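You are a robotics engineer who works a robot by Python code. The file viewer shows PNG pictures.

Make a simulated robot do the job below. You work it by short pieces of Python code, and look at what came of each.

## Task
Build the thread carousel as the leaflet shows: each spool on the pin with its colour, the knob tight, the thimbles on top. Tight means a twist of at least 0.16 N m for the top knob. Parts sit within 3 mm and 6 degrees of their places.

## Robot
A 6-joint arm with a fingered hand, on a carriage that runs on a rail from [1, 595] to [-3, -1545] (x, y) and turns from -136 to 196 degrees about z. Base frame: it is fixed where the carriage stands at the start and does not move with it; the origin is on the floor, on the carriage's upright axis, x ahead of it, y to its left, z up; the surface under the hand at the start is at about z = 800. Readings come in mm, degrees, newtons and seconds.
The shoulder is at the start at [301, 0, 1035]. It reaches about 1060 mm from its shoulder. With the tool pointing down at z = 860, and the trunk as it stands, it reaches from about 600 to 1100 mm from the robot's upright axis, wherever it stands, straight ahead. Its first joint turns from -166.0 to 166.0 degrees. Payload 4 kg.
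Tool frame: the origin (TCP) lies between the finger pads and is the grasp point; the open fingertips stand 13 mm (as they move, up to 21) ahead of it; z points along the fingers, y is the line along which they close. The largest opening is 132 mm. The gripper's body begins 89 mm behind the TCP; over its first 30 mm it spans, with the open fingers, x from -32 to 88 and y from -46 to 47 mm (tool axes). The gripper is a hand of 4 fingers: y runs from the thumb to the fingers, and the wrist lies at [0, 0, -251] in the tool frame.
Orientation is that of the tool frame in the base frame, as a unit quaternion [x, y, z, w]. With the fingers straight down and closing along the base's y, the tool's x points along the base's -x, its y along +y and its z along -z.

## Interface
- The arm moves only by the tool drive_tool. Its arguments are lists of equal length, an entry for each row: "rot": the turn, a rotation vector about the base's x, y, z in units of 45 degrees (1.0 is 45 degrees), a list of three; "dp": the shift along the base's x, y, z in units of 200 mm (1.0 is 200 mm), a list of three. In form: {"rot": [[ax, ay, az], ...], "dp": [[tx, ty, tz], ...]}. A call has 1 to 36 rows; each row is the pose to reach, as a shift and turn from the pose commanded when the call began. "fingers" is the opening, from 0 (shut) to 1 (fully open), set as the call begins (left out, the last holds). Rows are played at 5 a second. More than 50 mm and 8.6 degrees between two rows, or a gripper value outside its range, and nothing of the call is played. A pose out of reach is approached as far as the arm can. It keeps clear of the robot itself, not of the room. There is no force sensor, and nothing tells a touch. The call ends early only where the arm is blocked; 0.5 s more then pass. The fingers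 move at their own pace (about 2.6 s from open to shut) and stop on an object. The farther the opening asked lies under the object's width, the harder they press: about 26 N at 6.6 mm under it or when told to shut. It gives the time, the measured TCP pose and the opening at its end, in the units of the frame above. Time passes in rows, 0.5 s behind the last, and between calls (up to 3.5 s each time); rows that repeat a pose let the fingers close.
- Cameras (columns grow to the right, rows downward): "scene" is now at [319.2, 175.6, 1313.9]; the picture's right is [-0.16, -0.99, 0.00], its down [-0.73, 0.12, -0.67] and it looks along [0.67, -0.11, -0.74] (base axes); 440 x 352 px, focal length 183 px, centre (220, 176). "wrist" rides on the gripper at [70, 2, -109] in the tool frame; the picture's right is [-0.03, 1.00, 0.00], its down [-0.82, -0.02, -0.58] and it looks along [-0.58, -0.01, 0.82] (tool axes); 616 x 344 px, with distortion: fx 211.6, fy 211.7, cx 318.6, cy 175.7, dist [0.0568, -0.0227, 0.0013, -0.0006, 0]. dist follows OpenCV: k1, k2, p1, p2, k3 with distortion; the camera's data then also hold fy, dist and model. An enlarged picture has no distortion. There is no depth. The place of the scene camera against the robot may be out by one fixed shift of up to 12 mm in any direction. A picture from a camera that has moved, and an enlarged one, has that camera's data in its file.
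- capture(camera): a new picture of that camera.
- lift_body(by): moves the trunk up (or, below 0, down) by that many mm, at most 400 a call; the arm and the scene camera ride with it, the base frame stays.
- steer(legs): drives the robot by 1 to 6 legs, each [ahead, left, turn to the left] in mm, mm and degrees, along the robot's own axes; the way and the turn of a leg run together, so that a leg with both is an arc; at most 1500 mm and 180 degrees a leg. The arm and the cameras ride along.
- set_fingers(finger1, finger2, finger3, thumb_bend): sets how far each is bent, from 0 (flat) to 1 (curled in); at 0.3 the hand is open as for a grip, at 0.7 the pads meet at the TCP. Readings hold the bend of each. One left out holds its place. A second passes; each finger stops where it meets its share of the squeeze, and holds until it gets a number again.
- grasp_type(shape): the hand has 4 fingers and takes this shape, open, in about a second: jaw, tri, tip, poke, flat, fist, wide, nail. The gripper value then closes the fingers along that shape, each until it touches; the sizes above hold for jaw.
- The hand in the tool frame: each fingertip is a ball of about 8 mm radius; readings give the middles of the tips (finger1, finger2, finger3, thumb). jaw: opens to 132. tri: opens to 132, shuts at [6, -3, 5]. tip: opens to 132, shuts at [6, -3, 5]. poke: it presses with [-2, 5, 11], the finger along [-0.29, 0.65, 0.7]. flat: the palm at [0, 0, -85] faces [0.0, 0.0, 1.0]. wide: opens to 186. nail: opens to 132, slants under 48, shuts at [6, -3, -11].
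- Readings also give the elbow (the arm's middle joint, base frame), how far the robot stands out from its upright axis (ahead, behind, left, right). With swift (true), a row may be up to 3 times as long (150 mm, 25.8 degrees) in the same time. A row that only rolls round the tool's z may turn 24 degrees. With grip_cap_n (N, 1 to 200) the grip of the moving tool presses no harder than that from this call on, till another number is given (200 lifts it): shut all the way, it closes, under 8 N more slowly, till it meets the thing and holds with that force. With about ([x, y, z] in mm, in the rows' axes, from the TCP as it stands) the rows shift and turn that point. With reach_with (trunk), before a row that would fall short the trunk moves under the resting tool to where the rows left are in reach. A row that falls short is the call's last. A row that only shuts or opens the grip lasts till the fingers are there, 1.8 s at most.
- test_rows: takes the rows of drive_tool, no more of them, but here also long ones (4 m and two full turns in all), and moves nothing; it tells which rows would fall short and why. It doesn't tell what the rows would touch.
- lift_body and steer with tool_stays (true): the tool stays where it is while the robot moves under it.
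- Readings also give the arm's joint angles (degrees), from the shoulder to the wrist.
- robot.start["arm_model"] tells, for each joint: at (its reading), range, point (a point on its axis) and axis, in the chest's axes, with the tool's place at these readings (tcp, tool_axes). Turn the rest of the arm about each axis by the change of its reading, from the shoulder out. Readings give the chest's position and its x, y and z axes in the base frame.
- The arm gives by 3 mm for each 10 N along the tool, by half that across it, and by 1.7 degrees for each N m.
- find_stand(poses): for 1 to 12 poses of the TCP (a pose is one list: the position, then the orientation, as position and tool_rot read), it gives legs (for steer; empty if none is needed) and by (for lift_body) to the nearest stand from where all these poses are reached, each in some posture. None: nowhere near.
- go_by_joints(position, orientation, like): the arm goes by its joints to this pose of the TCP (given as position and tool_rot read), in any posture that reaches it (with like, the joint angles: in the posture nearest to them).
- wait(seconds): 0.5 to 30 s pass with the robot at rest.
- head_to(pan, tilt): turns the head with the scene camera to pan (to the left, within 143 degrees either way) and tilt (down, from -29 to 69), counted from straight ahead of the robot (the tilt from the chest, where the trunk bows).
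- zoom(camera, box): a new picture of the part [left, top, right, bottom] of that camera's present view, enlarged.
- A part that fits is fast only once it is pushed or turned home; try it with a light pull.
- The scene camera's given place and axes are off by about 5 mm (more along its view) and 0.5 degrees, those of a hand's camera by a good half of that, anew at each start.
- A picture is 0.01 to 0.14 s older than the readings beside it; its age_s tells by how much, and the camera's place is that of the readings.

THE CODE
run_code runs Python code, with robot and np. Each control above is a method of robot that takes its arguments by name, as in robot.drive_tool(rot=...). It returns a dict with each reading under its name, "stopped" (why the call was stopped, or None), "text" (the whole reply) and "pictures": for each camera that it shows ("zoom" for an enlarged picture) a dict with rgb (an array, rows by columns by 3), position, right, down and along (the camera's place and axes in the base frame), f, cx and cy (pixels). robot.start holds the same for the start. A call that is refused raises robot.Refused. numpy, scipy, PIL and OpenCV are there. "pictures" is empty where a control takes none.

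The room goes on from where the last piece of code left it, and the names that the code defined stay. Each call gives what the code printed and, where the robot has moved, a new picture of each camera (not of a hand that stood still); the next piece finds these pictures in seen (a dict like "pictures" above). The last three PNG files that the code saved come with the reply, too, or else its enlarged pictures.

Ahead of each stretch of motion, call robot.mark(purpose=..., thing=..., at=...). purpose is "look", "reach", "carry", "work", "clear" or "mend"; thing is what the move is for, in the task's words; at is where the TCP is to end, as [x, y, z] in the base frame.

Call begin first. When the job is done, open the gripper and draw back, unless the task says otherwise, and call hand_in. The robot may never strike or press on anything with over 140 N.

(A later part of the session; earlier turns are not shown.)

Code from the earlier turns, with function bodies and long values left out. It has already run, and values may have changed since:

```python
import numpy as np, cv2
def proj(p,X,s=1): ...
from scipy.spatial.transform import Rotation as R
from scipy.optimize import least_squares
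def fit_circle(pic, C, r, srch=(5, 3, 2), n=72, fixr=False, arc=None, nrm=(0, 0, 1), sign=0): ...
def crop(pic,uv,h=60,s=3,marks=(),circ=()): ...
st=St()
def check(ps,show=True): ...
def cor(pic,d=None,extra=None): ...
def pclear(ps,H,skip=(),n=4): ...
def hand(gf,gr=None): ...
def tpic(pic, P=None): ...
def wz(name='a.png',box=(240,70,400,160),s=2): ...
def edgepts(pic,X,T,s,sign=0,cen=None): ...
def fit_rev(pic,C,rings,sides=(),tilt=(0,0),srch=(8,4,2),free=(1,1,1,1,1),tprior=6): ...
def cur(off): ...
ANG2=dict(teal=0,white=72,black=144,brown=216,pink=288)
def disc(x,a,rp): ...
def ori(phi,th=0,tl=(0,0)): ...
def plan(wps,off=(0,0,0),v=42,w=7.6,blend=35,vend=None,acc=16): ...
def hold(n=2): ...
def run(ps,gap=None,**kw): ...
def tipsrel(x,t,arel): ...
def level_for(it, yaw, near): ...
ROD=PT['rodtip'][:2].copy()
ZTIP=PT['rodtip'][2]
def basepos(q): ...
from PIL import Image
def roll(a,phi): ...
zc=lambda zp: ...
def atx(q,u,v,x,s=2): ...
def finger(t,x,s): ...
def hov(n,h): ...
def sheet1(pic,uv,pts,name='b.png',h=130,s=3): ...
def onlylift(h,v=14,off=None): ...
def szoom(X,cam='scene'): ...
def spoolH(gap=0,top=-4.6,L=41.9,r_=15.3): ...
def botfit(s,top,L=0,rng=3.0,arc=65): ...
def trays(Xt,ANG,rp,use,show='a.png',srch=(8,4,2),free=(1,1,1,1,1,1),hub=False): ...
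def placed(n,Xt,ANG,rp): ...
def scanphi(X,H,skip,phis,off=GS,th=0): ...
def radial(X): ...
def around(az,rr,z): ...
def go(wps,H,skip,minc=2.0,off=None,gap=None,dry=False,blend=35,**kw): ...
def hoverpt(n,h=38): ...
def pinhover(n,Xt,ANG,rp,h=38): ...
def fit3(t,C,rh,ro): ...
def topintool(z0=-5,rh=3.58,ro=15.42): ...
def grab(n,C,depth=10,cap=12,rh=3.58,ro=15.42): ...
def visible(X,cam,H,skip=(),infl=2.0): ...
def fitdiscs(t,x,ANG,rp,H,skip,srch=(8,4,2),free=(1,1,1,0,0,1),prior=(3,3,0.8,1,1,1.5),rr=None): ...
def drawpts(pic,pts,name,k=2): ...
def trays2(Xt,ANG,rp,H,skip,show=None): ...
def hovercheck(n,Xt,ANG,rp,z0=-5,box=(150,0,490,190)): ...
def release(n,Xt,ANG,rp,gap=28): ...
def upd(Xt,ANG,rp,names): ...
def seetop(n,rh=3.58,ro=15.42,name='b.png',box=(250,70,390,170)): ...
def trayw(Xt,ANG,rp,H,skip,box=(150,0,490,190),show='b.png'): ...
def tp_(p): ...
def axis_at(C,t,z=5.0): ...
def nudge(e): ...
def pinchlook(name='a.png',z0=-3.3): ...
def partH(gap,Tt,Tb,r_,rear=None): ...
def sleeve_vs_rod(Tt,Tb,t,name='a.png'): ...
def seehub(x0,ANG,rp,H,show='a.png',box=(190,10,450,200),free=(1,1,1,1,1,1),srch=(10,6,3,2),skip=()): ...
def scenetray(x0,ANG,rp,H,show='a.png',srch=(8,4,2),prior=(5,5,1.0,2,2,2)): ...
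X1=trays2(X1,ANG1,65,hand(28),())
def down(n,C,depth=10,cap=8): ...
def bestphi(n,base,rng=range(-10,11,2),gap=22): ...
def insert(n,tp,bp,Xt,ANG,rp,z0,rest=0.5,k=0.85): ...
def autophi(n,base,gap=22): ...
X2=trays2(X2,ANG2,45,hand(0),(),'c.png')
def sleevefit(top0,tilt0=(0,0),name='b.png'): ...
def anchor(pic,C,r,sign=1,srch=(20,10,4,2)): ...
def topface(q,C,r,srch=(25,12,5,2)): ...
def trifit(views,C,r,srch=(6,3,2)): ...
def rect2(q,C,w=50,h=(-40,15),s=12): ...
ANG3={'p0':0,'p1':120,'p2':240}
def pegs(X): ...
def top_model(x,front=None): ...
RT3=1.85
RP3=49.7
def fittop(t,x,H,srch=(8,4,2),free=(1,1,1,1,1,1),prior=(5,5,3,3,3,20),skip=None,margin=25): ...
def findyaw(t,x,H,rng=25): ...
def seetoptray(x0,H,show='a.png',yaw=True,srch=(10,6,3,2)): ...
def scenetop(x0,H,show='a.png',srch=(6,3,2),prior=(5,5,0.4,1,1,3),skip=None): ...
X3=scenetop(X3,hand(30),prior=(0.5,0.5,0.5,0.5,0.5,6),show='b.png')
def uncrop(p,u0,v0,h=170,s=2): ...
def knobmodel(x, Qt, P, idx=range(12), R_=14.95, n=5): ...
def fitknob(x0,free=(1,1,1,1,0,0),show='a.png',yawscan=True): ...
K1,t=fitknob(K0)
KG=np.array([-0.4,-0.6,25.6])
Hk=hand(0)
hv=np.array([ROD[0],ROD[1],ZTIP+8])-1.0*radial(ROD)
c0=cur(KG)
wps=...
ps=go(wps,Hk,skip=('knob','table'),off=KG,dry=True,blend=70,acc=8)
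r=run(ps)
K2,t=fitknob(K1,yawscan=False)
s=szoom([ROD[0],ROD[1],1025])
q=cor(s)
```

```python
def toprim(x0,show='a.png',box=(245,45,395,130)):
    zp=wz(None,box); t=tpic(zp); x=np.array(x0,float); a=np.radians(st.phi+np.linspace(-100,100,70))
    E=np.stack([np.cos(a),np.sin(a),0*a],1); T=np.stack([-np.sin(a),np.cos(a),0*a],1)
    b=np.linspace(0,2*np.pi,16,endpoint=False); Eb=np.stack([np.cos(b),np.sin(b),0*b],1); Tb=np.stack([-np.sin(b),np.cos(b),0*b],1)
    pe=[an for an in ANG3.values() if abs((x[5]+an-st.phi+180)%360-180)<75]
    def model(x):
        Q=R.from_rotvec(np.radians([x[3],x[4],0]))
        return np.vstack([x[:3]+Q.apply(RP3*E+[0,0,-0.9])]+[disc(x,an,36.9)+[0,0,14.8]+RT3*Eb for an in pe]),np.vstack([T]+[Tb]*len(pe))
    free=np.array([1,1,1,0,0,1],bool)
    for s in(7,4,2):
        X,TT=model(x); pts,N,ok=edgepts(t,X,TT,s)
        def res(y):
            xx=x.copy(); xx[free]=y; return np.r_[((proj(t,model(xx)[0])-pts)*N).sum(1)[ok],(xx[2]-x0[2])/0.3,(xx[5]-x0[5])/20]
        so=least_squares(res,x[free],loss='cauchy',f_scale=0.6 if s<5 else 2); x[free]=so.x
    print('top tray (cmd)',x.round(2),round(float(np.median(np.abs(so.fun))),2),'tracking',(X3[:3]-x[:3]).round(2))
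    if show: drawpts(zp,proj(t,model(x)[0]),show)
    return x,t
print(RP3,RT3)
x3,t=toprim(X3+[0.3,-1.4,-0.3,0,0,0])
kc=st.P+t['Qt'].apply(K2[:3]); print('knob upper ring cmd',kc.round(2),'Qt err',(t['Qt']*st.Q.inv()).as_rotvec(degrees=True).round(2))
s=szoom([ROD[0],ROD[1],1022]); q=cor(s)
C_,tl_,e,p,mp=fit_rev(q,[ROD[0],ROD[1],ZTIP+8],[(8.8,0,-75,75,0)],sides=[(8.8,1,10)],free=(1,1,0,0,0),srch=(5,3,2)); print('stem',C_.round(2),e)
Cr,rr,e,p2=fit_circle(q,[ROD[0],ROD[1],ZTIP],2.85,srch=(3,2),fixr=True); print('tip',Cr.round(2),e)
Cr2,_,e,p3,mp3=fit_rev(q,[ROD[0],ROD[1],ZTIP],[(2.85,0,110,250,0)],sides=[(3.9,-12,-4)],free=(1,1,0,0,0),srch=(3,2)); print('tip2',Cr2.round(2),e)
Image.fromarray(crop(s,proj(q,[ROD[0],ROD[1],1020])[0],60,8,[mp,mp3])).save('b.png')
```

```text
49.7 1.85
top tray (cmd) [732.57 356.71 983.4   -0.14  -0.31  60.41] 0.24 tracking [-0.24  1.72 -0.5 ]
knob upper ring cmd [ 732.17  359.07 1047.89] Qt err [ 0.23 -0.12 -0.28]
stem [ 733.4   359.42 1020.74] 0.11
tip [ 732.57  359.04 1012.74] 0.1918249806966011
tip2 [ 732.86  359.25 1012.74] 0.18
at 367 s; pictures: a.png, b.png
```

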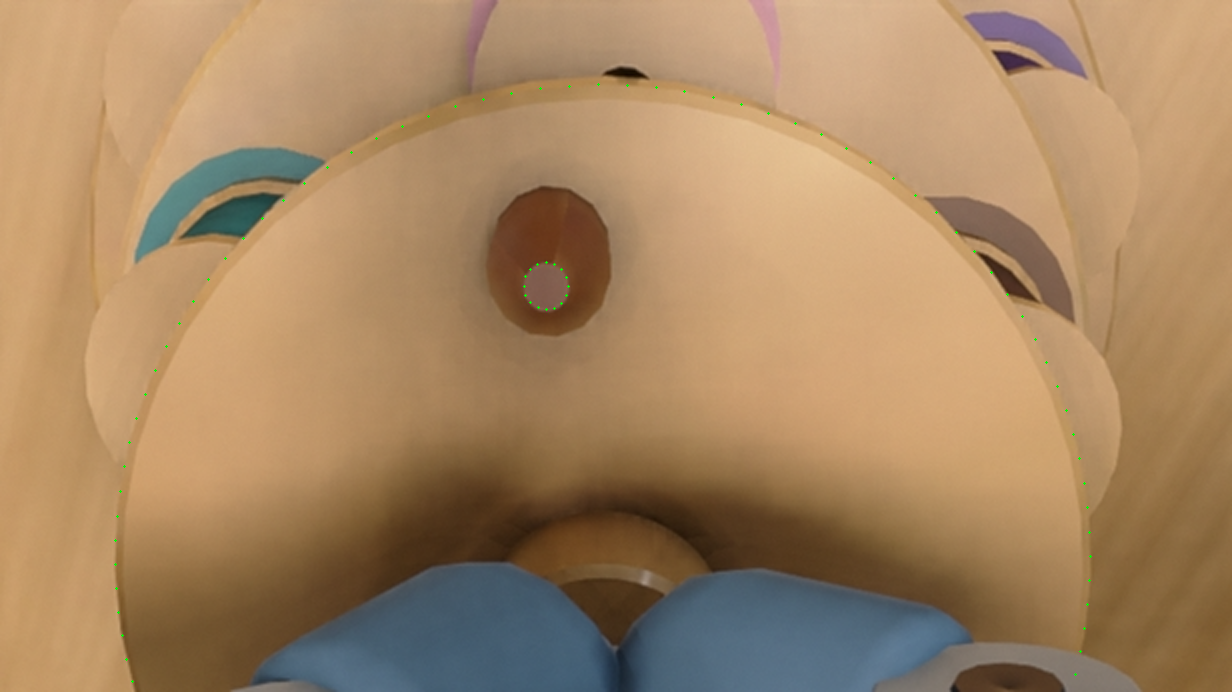

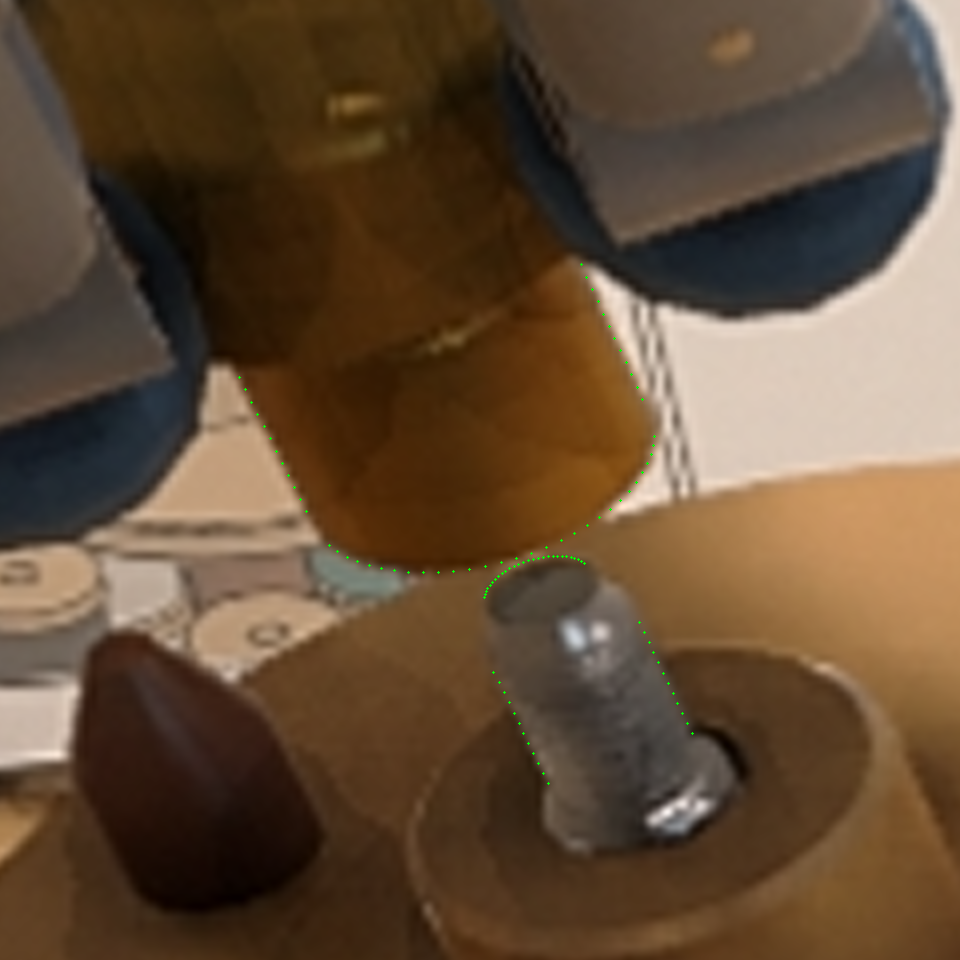

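```python
KG=np.array([-0.2,-1.4,25.9])
c0=cur(KG); d=np.array([-0.5,-0.23,0])
def seeknob(zb,name='b.png'):
    s=szoom([ROD[0],ROD[1],1015]); q=cor(s)
    C_,tl_,e,p,mp=fit_rev(q,[732.7,359.15,zb],[(8.8,0,-75,75,0)],sides=[(8.8,1,10)],free=(1,1,0,0,0),srch=(7,4,2))
    dv=np.array([732.7,359.15,zb])-q['position']; hd=np.hypot(dv[0],dv[1]); u=np.array([dv[0],dv[1],0])/hd; lat=np.cross(u,[0,0,1])
    al=(C_-[732.7,359.15,zb])@u; z=zb+al*(-dv[2]/hd)
    print('stem: lateral %.2f, bottom z (if on the axis) %.2f'%((C_-[732.7,359.15,zb])@lat,z),e,'| commanded bottom',cur(KG)[2].round(2))
    if name: Image.fromarray(rect2(q,[ROD[0],ROD[1],ZTIP],w=70,h=(-30,40),s=12)).save(name)
    return z
ps=plan([(c0+d+[0,0,-4],295,0,4),(c0+d+[0,0,-10.7],295,0,2.5)],off=KG,acc=4,blend=2); print([(p[0]+p[1].apply(KG)).round(1) for p in ps])
r=run(ps)
K3,t=fitknob(K2,yawscan=False); zb=seeknob(1010)
```

```text
[array([ 731.9,  358.5, 1017.3]), array([ 731.8,  358.4, 1014.4]), array([ 731.8,  358.4, 1012. ]), array([ 731.8,  358.4, 1009.7])]
t 368.2 P [ 730.7  359.  1036.5] errP [0.07 1.35 0.86] errR [ 0.1  -0.06 -0.25] gap 1.9 stop None q [-39.7, 22.9, 0.0, 92.1, 0.2, 64.9, -165.2] chest [300.4, -1.2, 1034.0]
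   tips [[18.1, 7.0, 4.5], [-17.9, 3.4, 5.0], [-18.5, -7.5, 4.5], [20.2, -6.5, 2.2]] bend [0.71, 0.72, 0.71, 0.69]
knob in tool [-1.46 -1.47 -0.6  17.74  0.    0.  ] 0.74 0.44
stem: lateral 0.32, bottom z (if on the axis) 1010.82 0.28 | commanded bottom 1009.74
at 368 s; pictures: scene, wrist, a.png, b.png
```

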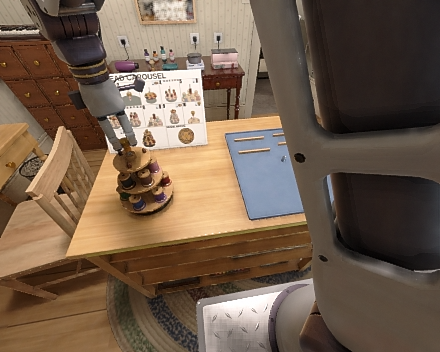

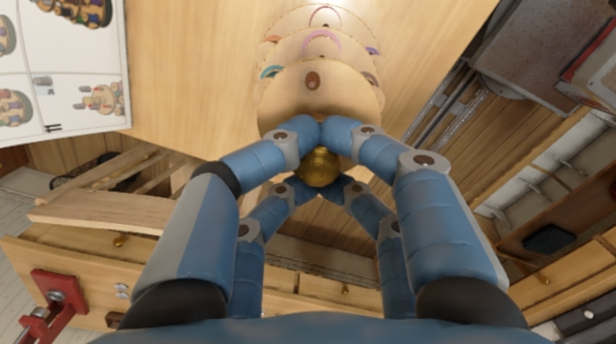

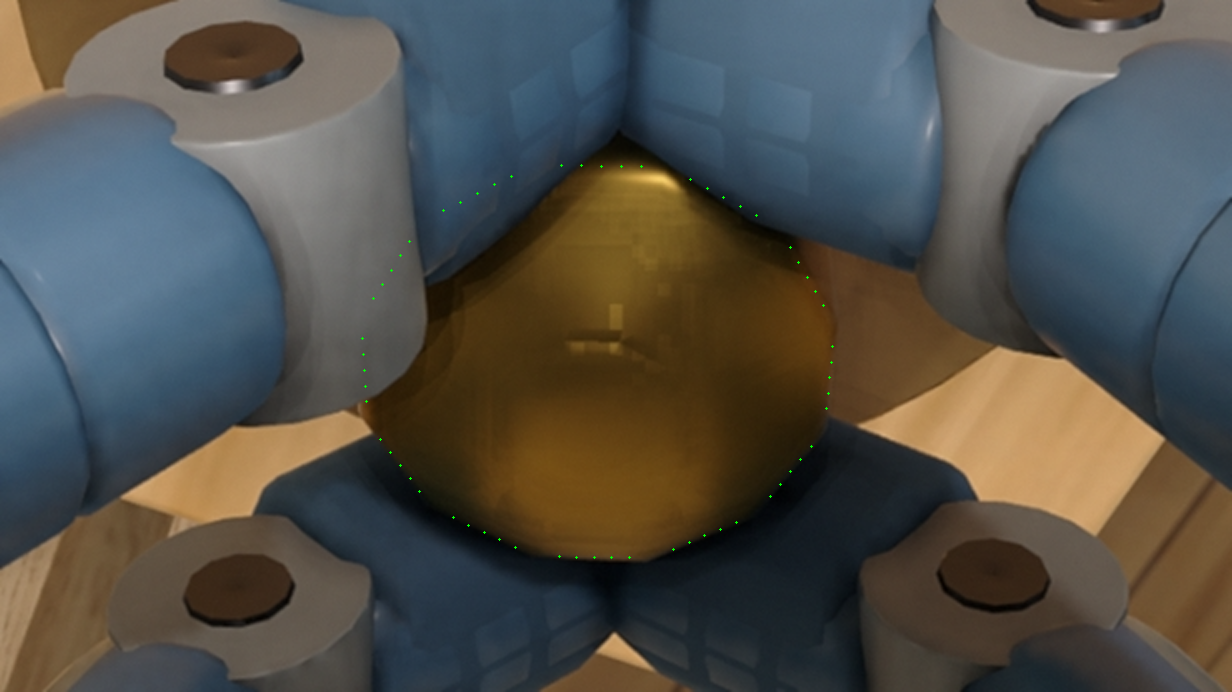

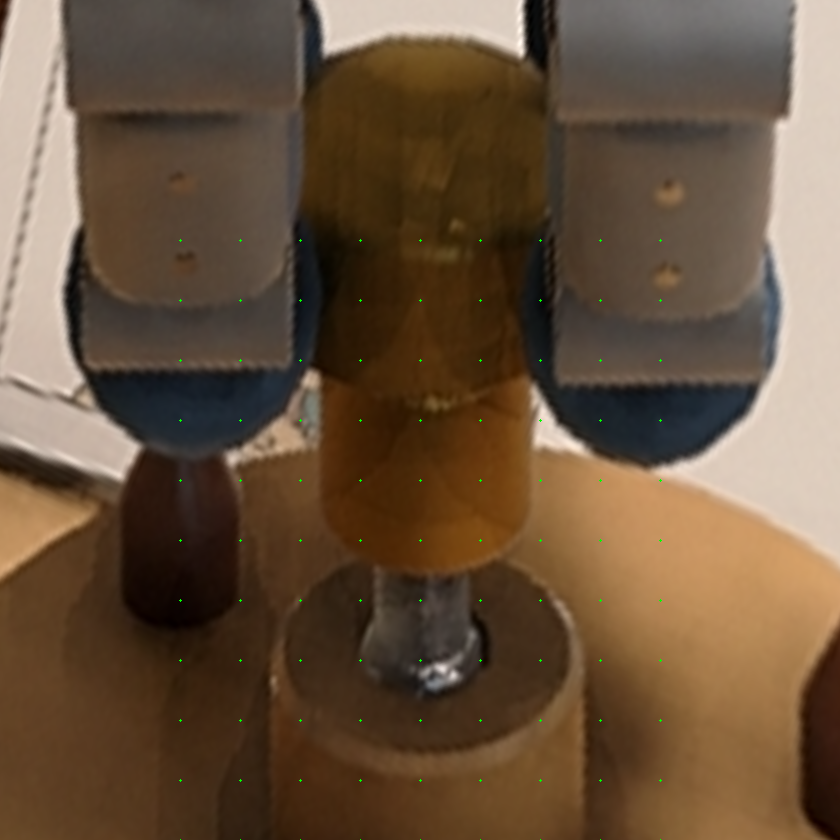

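```python
def kfit(x,scan=False,show='a.png'):
    x=np.array(x,float); x[2]+=(x[0]+0.2)/0.72; x[0]=-0.2
    return fitknob(x,free=(0,1,1,1,0,0),yawscan=scan,show=show)
K3,t=kfit(K3,show=None); x3,t=toprim(x3,show=None)
c0=cur(KG); d=-0.3*np.array([0.41,-0.91,0])
ps=plan([(c0+d+[0,0,-3.5],295,0,2)],off=KG,acc=4)
r=run(ps)
K4,t=kfit(K3); x4,t=toprim(x3,show=None); zb=seeknob(1008)
```

```text
knob in tool [-0.2  -1.4  -2.08 17.52  0.    0.  ] 0.94 0.46
top tray (cmd) [731.25 356.49 983.2   -0.14  -0.31  60.53] 0.32 tracking [ 1.08  1.93 -0.3 ]
t 369.0 P [ 731.5  357.6 1033.1] errP [ 0.99 -0.32  0.96] errR [ 0.1  -0.06 -0.25] gap 1.9 stop None q [-39.7, 23.0, 0.0, 92.4, 0.2, 64.4, -165.2] chest [300.3, -1.2, 1034.0]
   tips [[18.1, 7.0, 4.5], [-17.9, 4.7, 4.8], [-18.5, -7.5, 4.5], [20.2, -6.5, 2.2]] bend [0.71, 0.72, 0.71, 0.69]
knob in tool [-0.2  -1.36 -2.17 18.34  0.    0.  ] 0.89 0.59
top tray (cmd) [731.33 356.74 983.37  -0.14  -0.31  60.48] 0.27 tracking [ 1.    1.68 -0.47]
stem: lateral 0.27, bottom z (if on the axis) 1006.41 0.41 | commanded bottom 1006.24
at 369 s; pictures: scene, wrist, a.png, b.png
```

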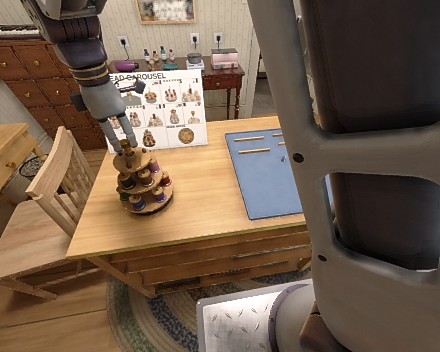

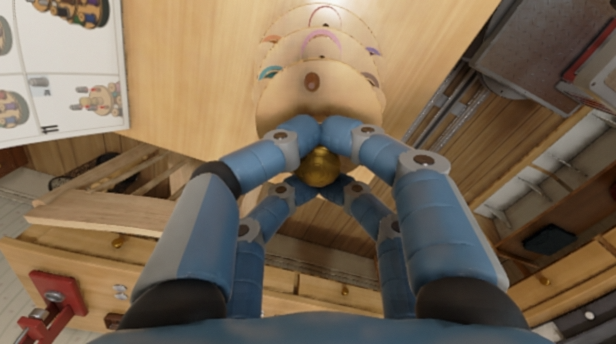

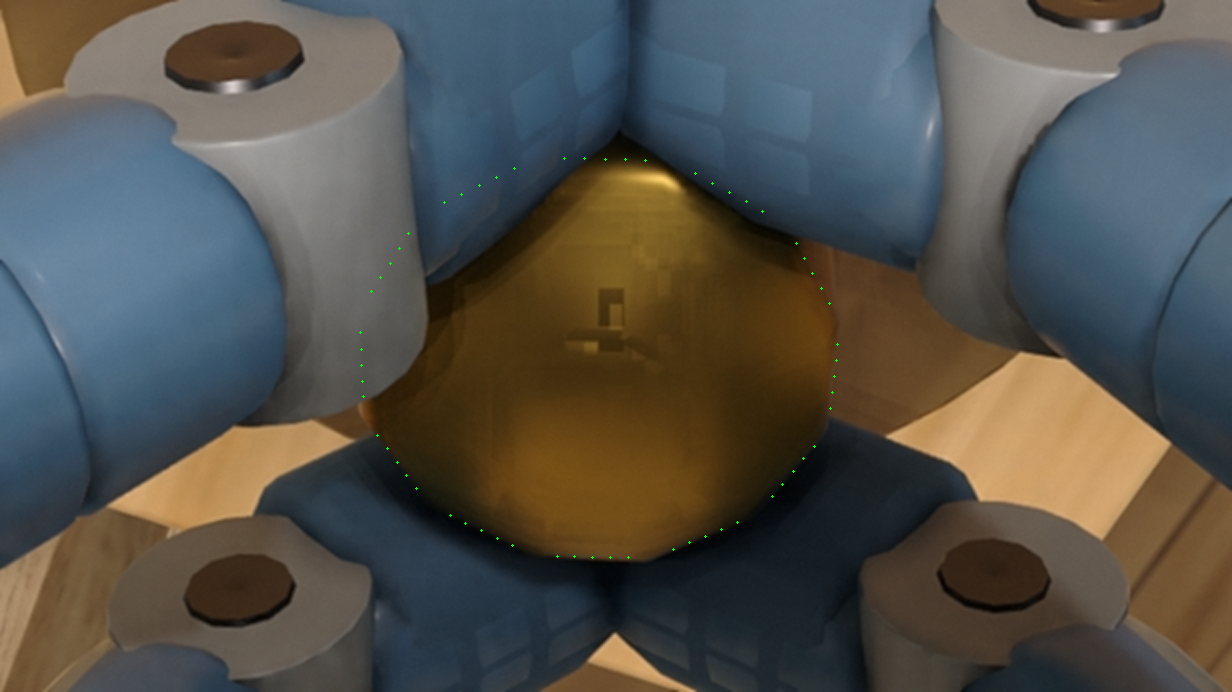

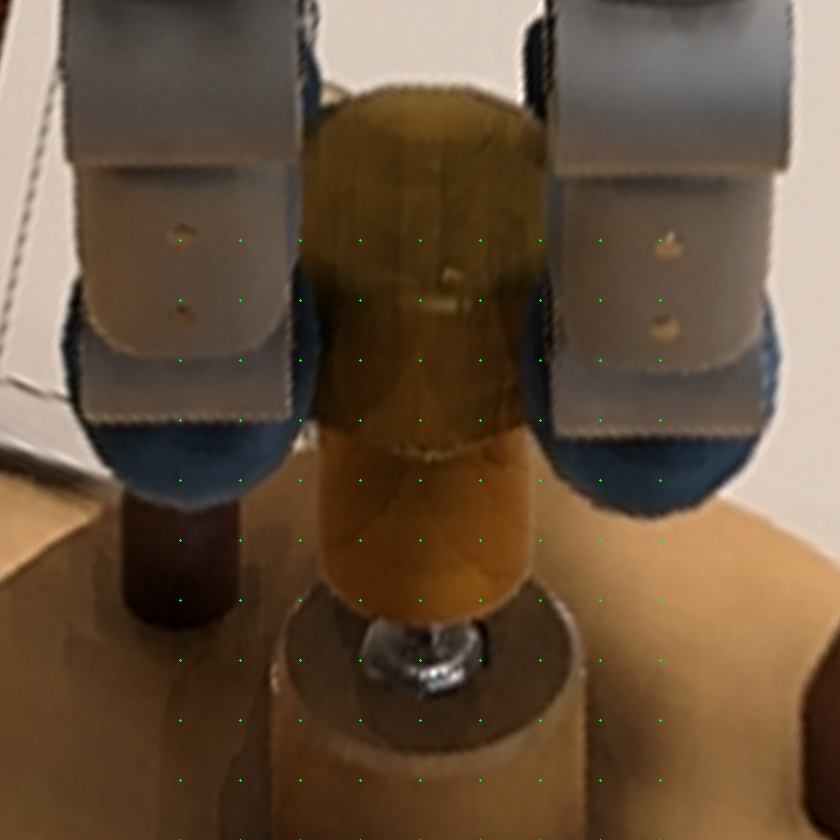

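```python
c0=cur(KG)
ps=plan([(c0+[0,0,-4.0],295,0,2)],off=KG,acc=4)
r=run(ps)
K5,t=kfit(K4); x4,t=toprim(x4,show=None); zb=seeknob(1003)
```

```text
t 369.9 P [ 730.2  357.  1030.8] errP [-0.31 -0.92  2.66] errR [ 0.25 -0.03 -0.25] gap 1.8 stop None q [-39.7, 23.0, 0.0, 92.7, 0.3, 64.0, -165.2] chest [300.1, -1.2, 1034.1]
   tips [[18.1, 7.0, 4.5], [-17.9, 4.7, 4.8], [-18.1, -5.7, 4.9], [20.2, -6.5, 2.2]] bend [0.71, 0.72, 0.71, 0.69]
knob in tool [-0.2  -1.03 -2.44 17.48  0.    0.  ] 0.78 0.43
top tray (cmd) [731.82 356.84 981.12  -0.14  -0.31  60.43] 0.27 tracking [0.51 1.58 1.78]
stem: lateral 0.03, bottom z (if on the axis) 1004.44 0.43 | commanded bottom 1002.24
at 370 s; pictures: scene, wrist, a.png, b.png
```

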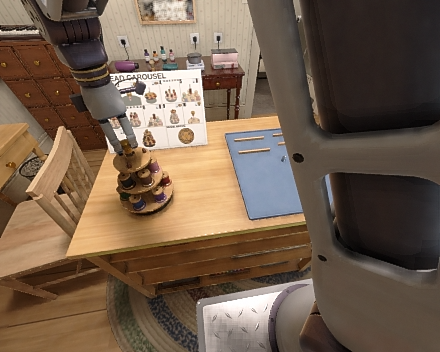

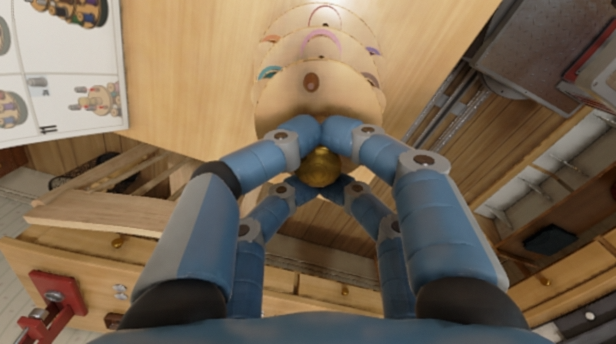

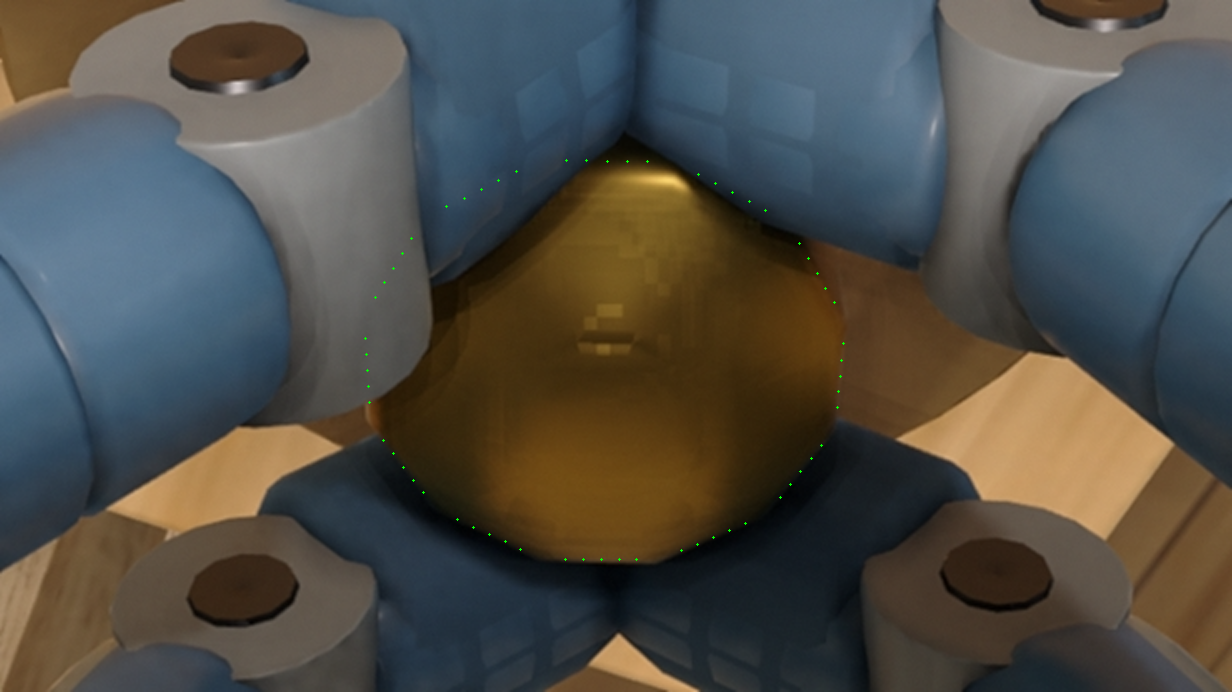

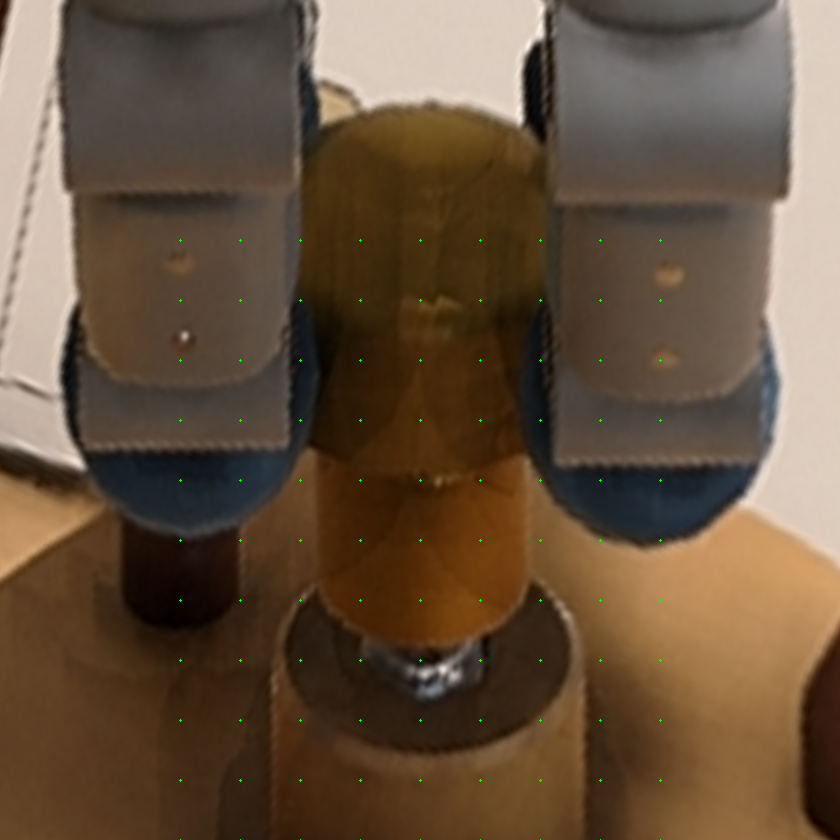

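```python
KG=np.array([-0.15,-0.9,25.4])
def turnrows(deg,dz,off=None,wmax=22,acc=8):
    off=KG if off is None else off; c0=cur(off); D=abs(deg)
    n=2
    while True:
        inc=np.minimum(wmax,np.minimum(acc*(np.arange(n)+0.75),acc*(n-np.arange(n)-0.25)))
        if inc.sum()>=D: break
        n+=1
    u=np.cumsum(inc)/inc.sum()
    return [(c0+[0,0,dz*k]-ori(st.phi+deg*k,0).apply(off),ori(st.phi+deg*k,0),st.phi+deg*k,0.0,st.tl) for k in u]
ps=turnrows(-180,-0.8); check(ps); print(pclear(ps,hand(0),skip=('knob','table'),n=4))
robot.mark(purpose='work',thing='knob',at=ps[-1][0].round(1).tolist())
try: r=run(ps)
except robot.Refused as e:
    print('refused:',e); r=run(ps,swift=True)
K6,t=kfit(K5,scan=True); x4,t=toprim(x4,show='c.png'); zb=seeknob(1003.5)
```

```text
11 rows; end q [-40.  24.  92.   0.  64.  15.] margins [124.  94.  54. 164.  51.  12.] max step 20.4
[(8.7, 'f3', 'rod', 3), (9.1, 'f2', 'rod', 6), (9.7, 'f1', 'rod', 10), (9.9, 'th', 'rod', 10)]
t 372.5 P [ 733.1  358.5 1030.1] errP [ 1.08 -0.46  2.76] errR [-0.03 -0.25 -0.09] gap 1.8 stop None q [-39.8, 23.5, 0.0, 92.1, -0.3, 64.3, 14.9] chest [300.3, -1.4, 1034.0]
   tips [[18.6, 6.1, 4.4], [-17.9, 4.7, 4.8], [-18.1, -5.7, 4.9], [20.2, -6.5, 2.2]] bend [0.71, 0.72, 0.71, 0.69]
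knob in tool [-0.2  -1.25 -2.57 16.97  0.    0.  ] 0.55 0.25
top tray (cmd) [731.05 357.98 983.    -0.14  -0.31  62.6 ] 0.86 tracking [ 1.28  0.44 -0.1 ]
stem: lateral 0.12, bottom z (if on the axis) 1003.84 0.3 | commanded bottom 1001.94
at 372 s; pictures: scene, wrist, a.png, c.png, b.png
```

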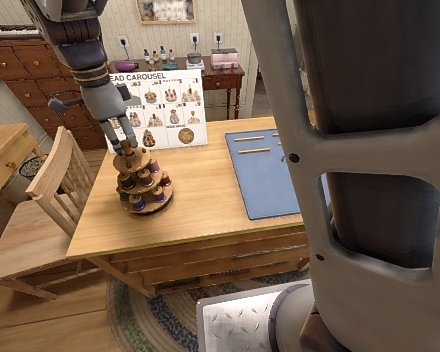

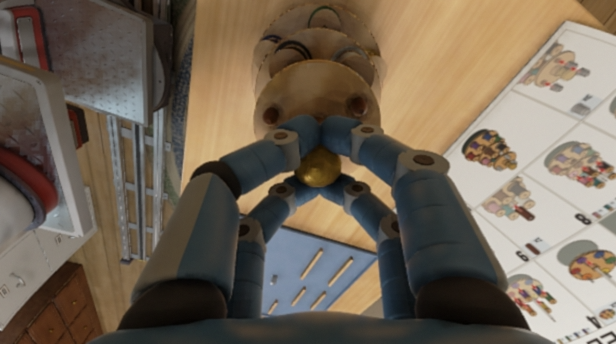

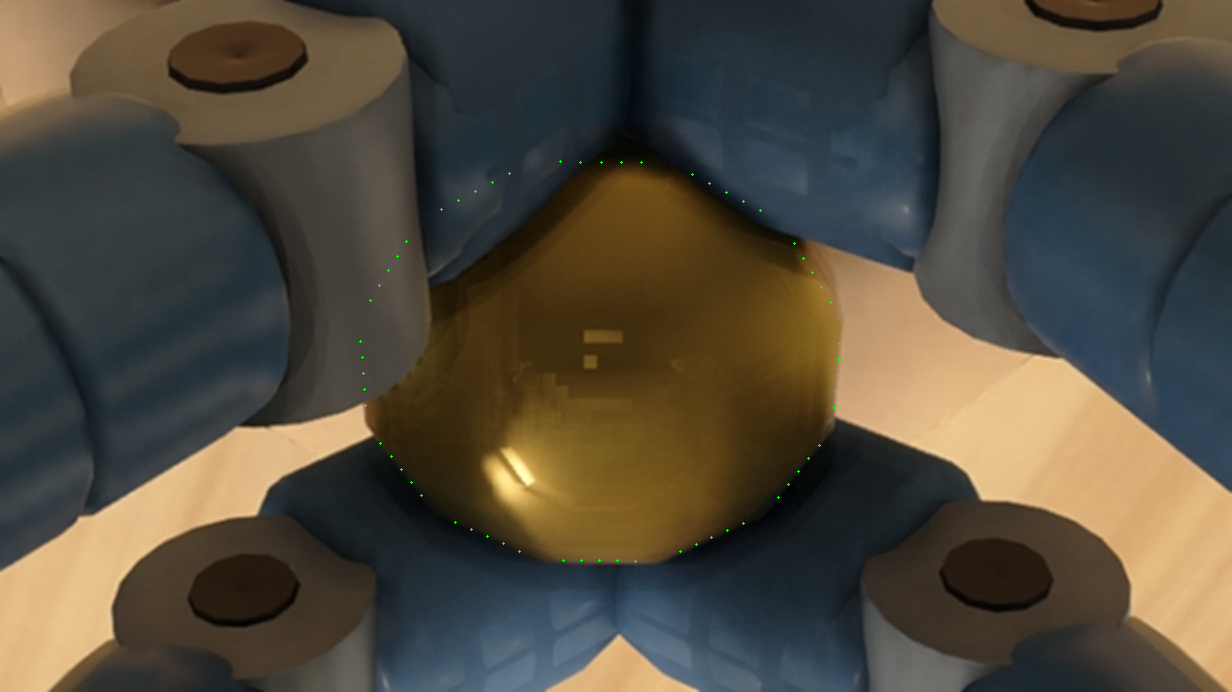

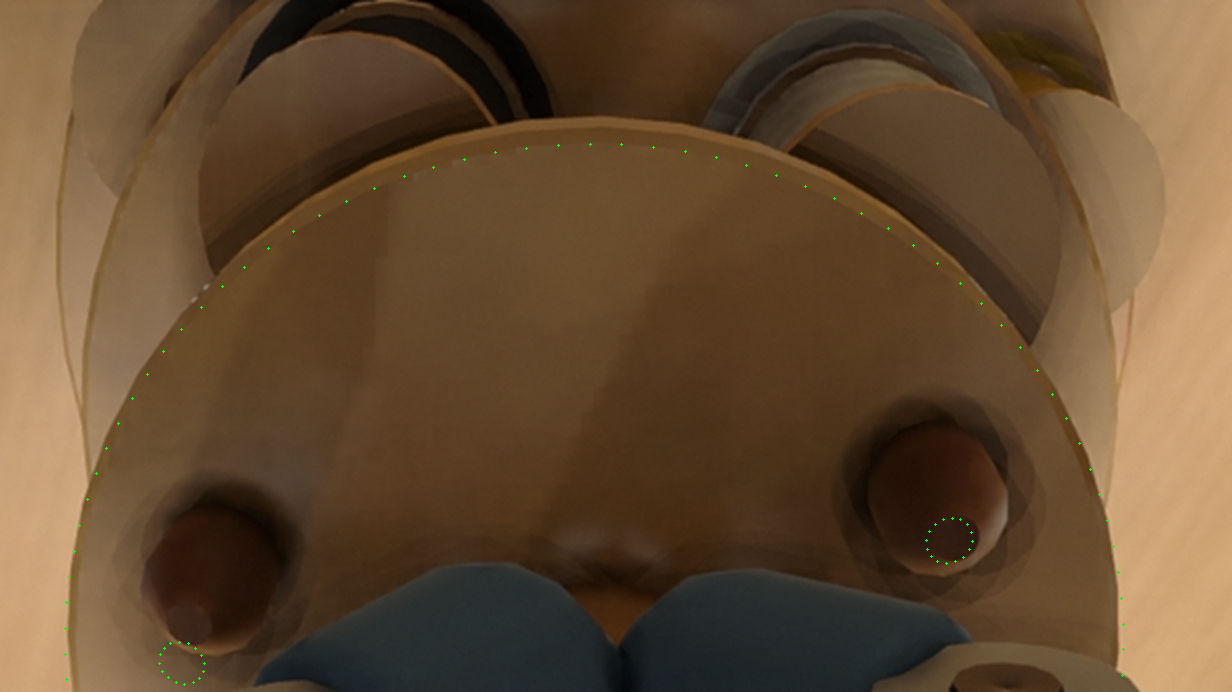

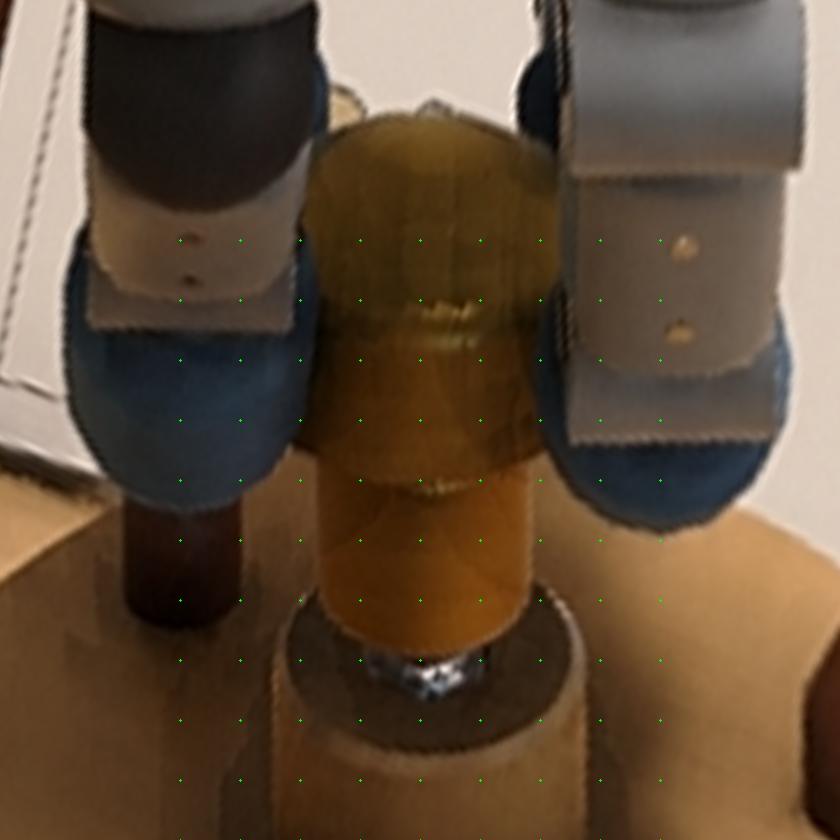

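```python
ps=turnrows(-150,-0.3); check(ps)
r=run(ps)
K7,t=kfit(K6,scan=True); zb=seeknob(1003.2)
```

```text
9 rows; end q [-40.  23.  93.   0.  64. 165.] margins [124.  94.  54. 164.  51.   7.] max step 22.0
t 374.6 P [ 730.3  357.9 1030.9] errP [-0.57  0.28  3.86] errR [ 0.22 -0.07 -0.17] gap 1.7 stop None q [-39.6, 23.2, 0.0, 92.7, 0.2, 64.1, 164.7] chest [300.2, -1.3, 1034.1]
   tips [[18.2, 7.3, 3.9], [-17.9, 4.7, 4.8], [-18.1, -5.7, 4.9], [20.2, -6.5, 2.2]] bend [0.71, 0.71, 0.71, 0.69]
knob in tool [-0.2  -0.98 -2.69 17.87  0.    0.  ] 0.56 0.28
stem: lateral 0.08, bottom z (if on the axis) 1003.46 0.34 | commanded bottom 1001.64
at 375 s; pictures: scene, wrist, a.png, b.png
```

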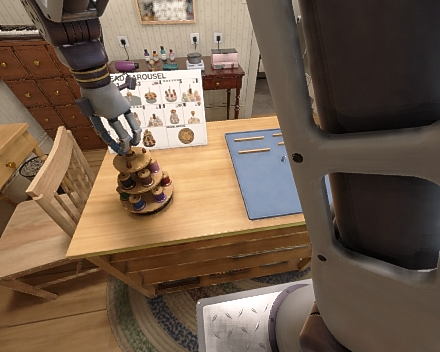

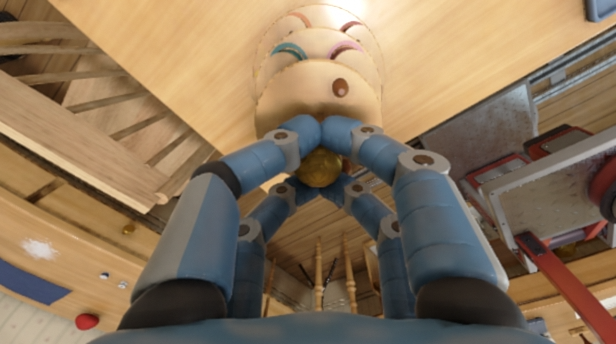

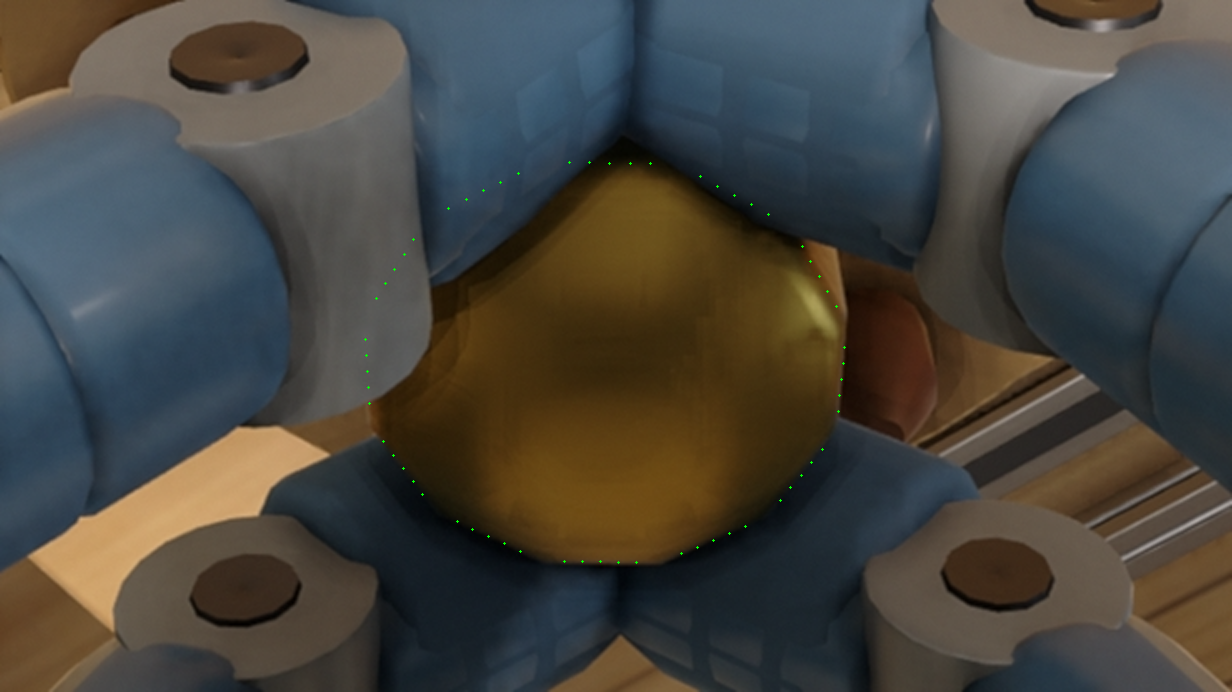

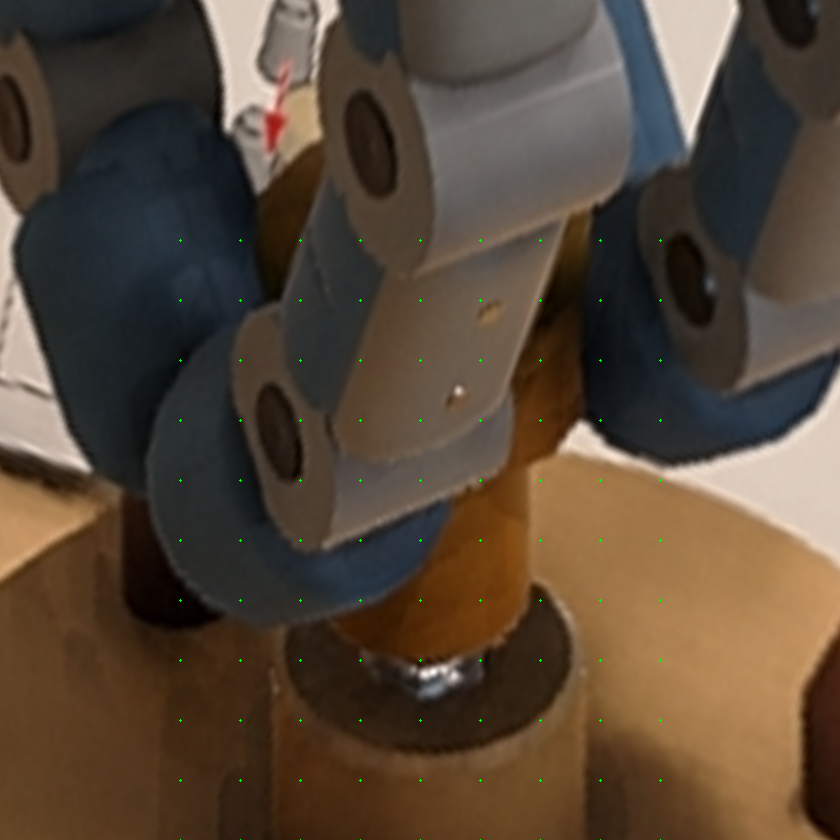

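```python
AX=cur(KG)[:2].copy(); print(AX)
def unwind(zt,phi=295,off=(0,-0.3,0)):
    P0=st.P.copy(); p0=st.phi; off=np.array(off,float); ps=turnrows(phi-p0,0,off=np.zeros(3),wmax=23,acc=10); out=[]
    P1=np.r_[AX,zt]-ori(phi,0).apply(off); n=len(ps)
    for i,p in enumerate(ps):
        u=min(1,(i+1)/(0.5*n)); out.append((P0+(P1-P0)*u+[0,0,1.5*np.sin(np.pi*(i+1)/n)],)+p[1:])
    return out
robot.mark(purpose='work',thing='knob',at=[AX[0],AX[1],1030.0])
r=run(hold(1),gap=32)
ps=unwind(1030.0); check(ps); r=run(ps)
K8,t=fitknob([0,0,-1,0,0,0],free=(1,1,1,1,0,0)); zb=seeknob(1003.3)
```

```text
[731.26318401 358.44085015]
t 375.8 P [ 732.7  357.9 1026.9] errP [ 1.83  0.28 -0.14] errR [ 0.11 -0.03 -0.28] gap 33.2 stop None q [-39.6, 23.3, 0.0, 92.8, 0.1, 63.8, 164.8] chest [300.3, -1.2, 1034.0]
   tips [[18.7, 23.9, 5.3], [-17.8, 24.7, 5.3], [-17.3, -24.1, 5.2], [17.9, -23.9, 4.7]] bend [0.6, 0.6, 0.6, 0.6]
17 rows; end q [ -40.   23.   92.    0.   64. -165.] margins [124.  95.  54. 164.  50.   7.] max step 21.7
t 379.7 P [ 732.4  358.1 1031.3] errP [ 1.41 -0.21  1.3 ] errR [0.12 0.19 0.16] gap 32.7 stop None q [-39.6, 23.3, 0.0, 92.4, 0.2, 64.4, -165.6] chest [300.3, -1.2, 1034.0]
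   tips [[18.7, 23.9, 5.3], [-17.7, 24.0, 4.9], [-17.3, -24.1, 5.2], [17.9, -23.9, 4.7]] bend [0.6, 0.6, 0.6, 0.6]
knob in tool [ 0.06  0.32 -3.5  22.21  0.    0.  ] 0.2 0.07
stem: lateral 0.41, bottom z (if on the axis) 1003.43 0.65 | commanded bottom 1004.6
at 380 s; pictures: scene, wrist, a.png, b.png
```

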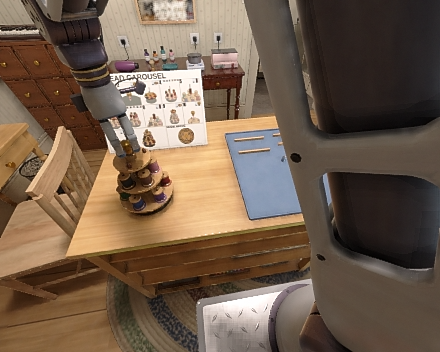

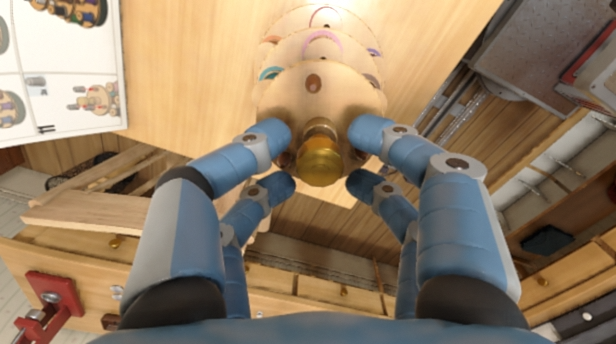

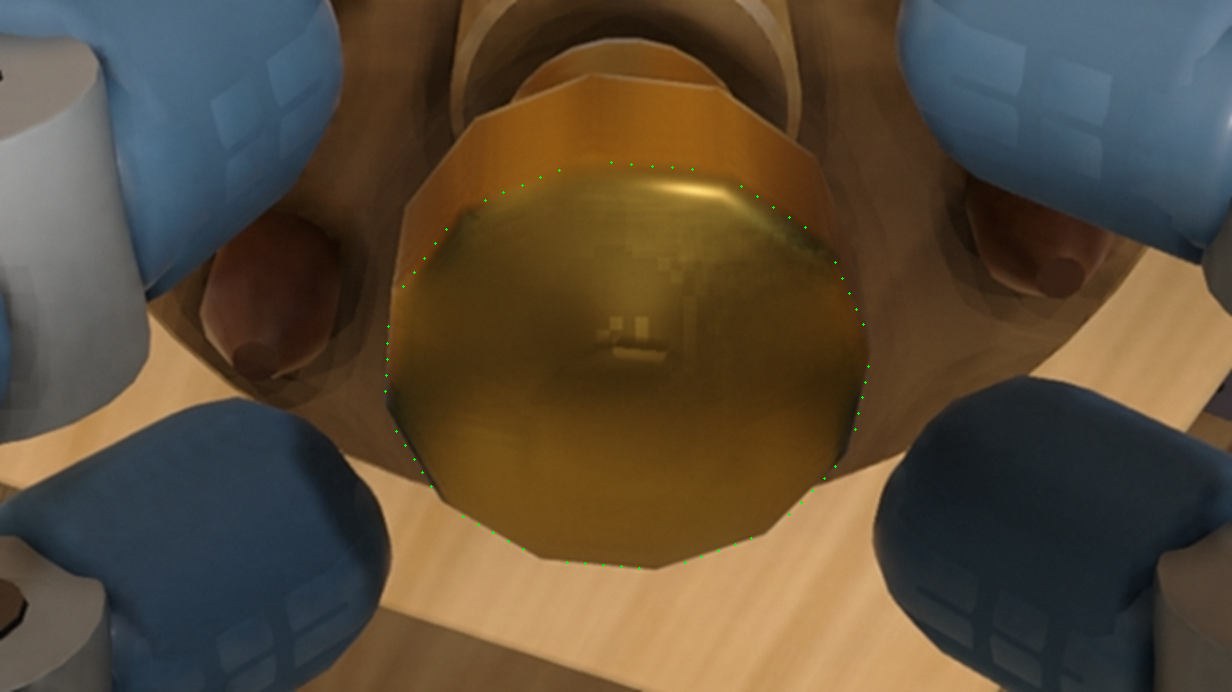

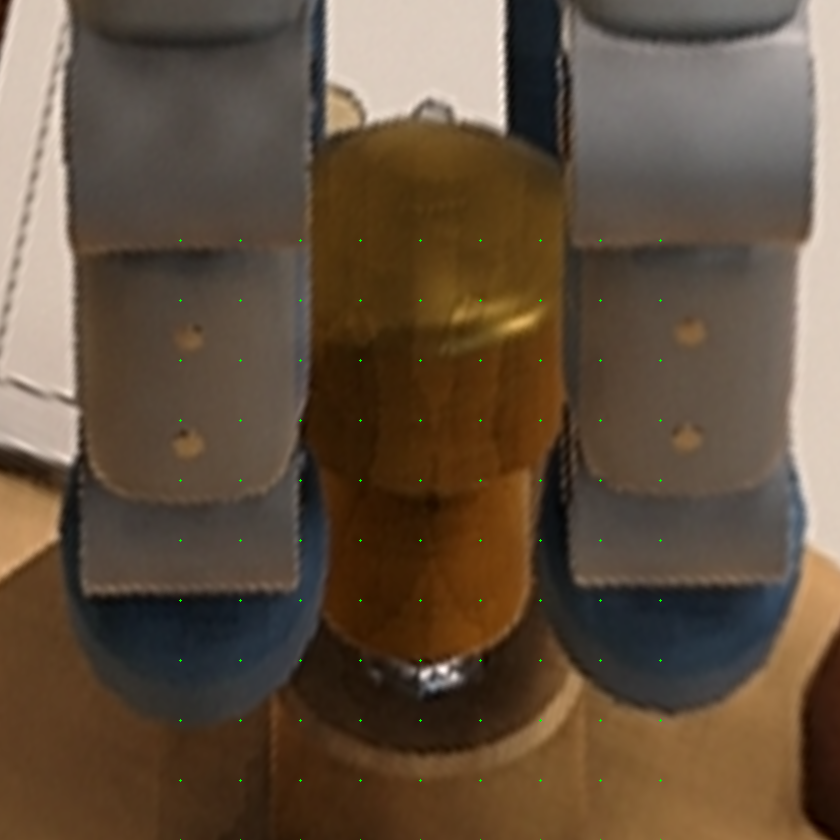

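```python
KG=np.array([-0.3,0.0,26.5])
r=run(hold(4),gap=0,grip_cap_n=14)
ps=turnrows(-330,-1.4,wmax=23); check(ps); r=run(ps)
K9,t=kfit([-0.2,0,-3,20,0,0],scan=True); zb=seeknob(1002.2)
```

```text
t 381.6 P [ 731.1  358.7 1029.3] errP [ 0.11  0.39 -0.7 ] errR [ 0.12  0.19 -0.09] gap 4.1 stop None q [-39.6, 23.3, 0.0, 92.5, 0.3, 64.2, -165.4] chest [300.4, -1.2, 1034.0]
   tips [[18.3, 7.8, 3.8], [-18.2, 5.9, 4.4], [-19.1, -5.7, 3.3], [20.3, -6.4, 2.6]] bend [0.7, 0.71, 0.71, 0.7]
17 rows; end q [-40.  23.  92.   0.  64. 165.] margins [124.  95.  55. 164.  51.   7.] max step 22.5
t 385.4 P [ 732.5  358.6 1027.9] errP [ 1.39  0.19 -0.7 ] errR [-0.01  0.36 -0.28] gap 3.4 stop None q [-39.6, 23.5, 0.0, 92.5, 0.2, 64.4, 164.8] chest [300.3, -1.1, 1034.0]
   tips [[17.9, 7.0, 4.3], [-18.3, 5.9, 2.8], [-19.1, -5.7, 3.3], [19.6, -4.6, 3.0]] bend [0.71, 0.71, 0.71, 0.71]
knob in tool [-0.2  -0.63 -3.05 18.75  0.    0.  ] 0.63 0.22
stem: lateral -0.04, bottom z (if on the axis) 1002.06 0.41 | commanded bottom 1002.1
at 385 s; pictures: scene, wrist, a.png, b.png
```

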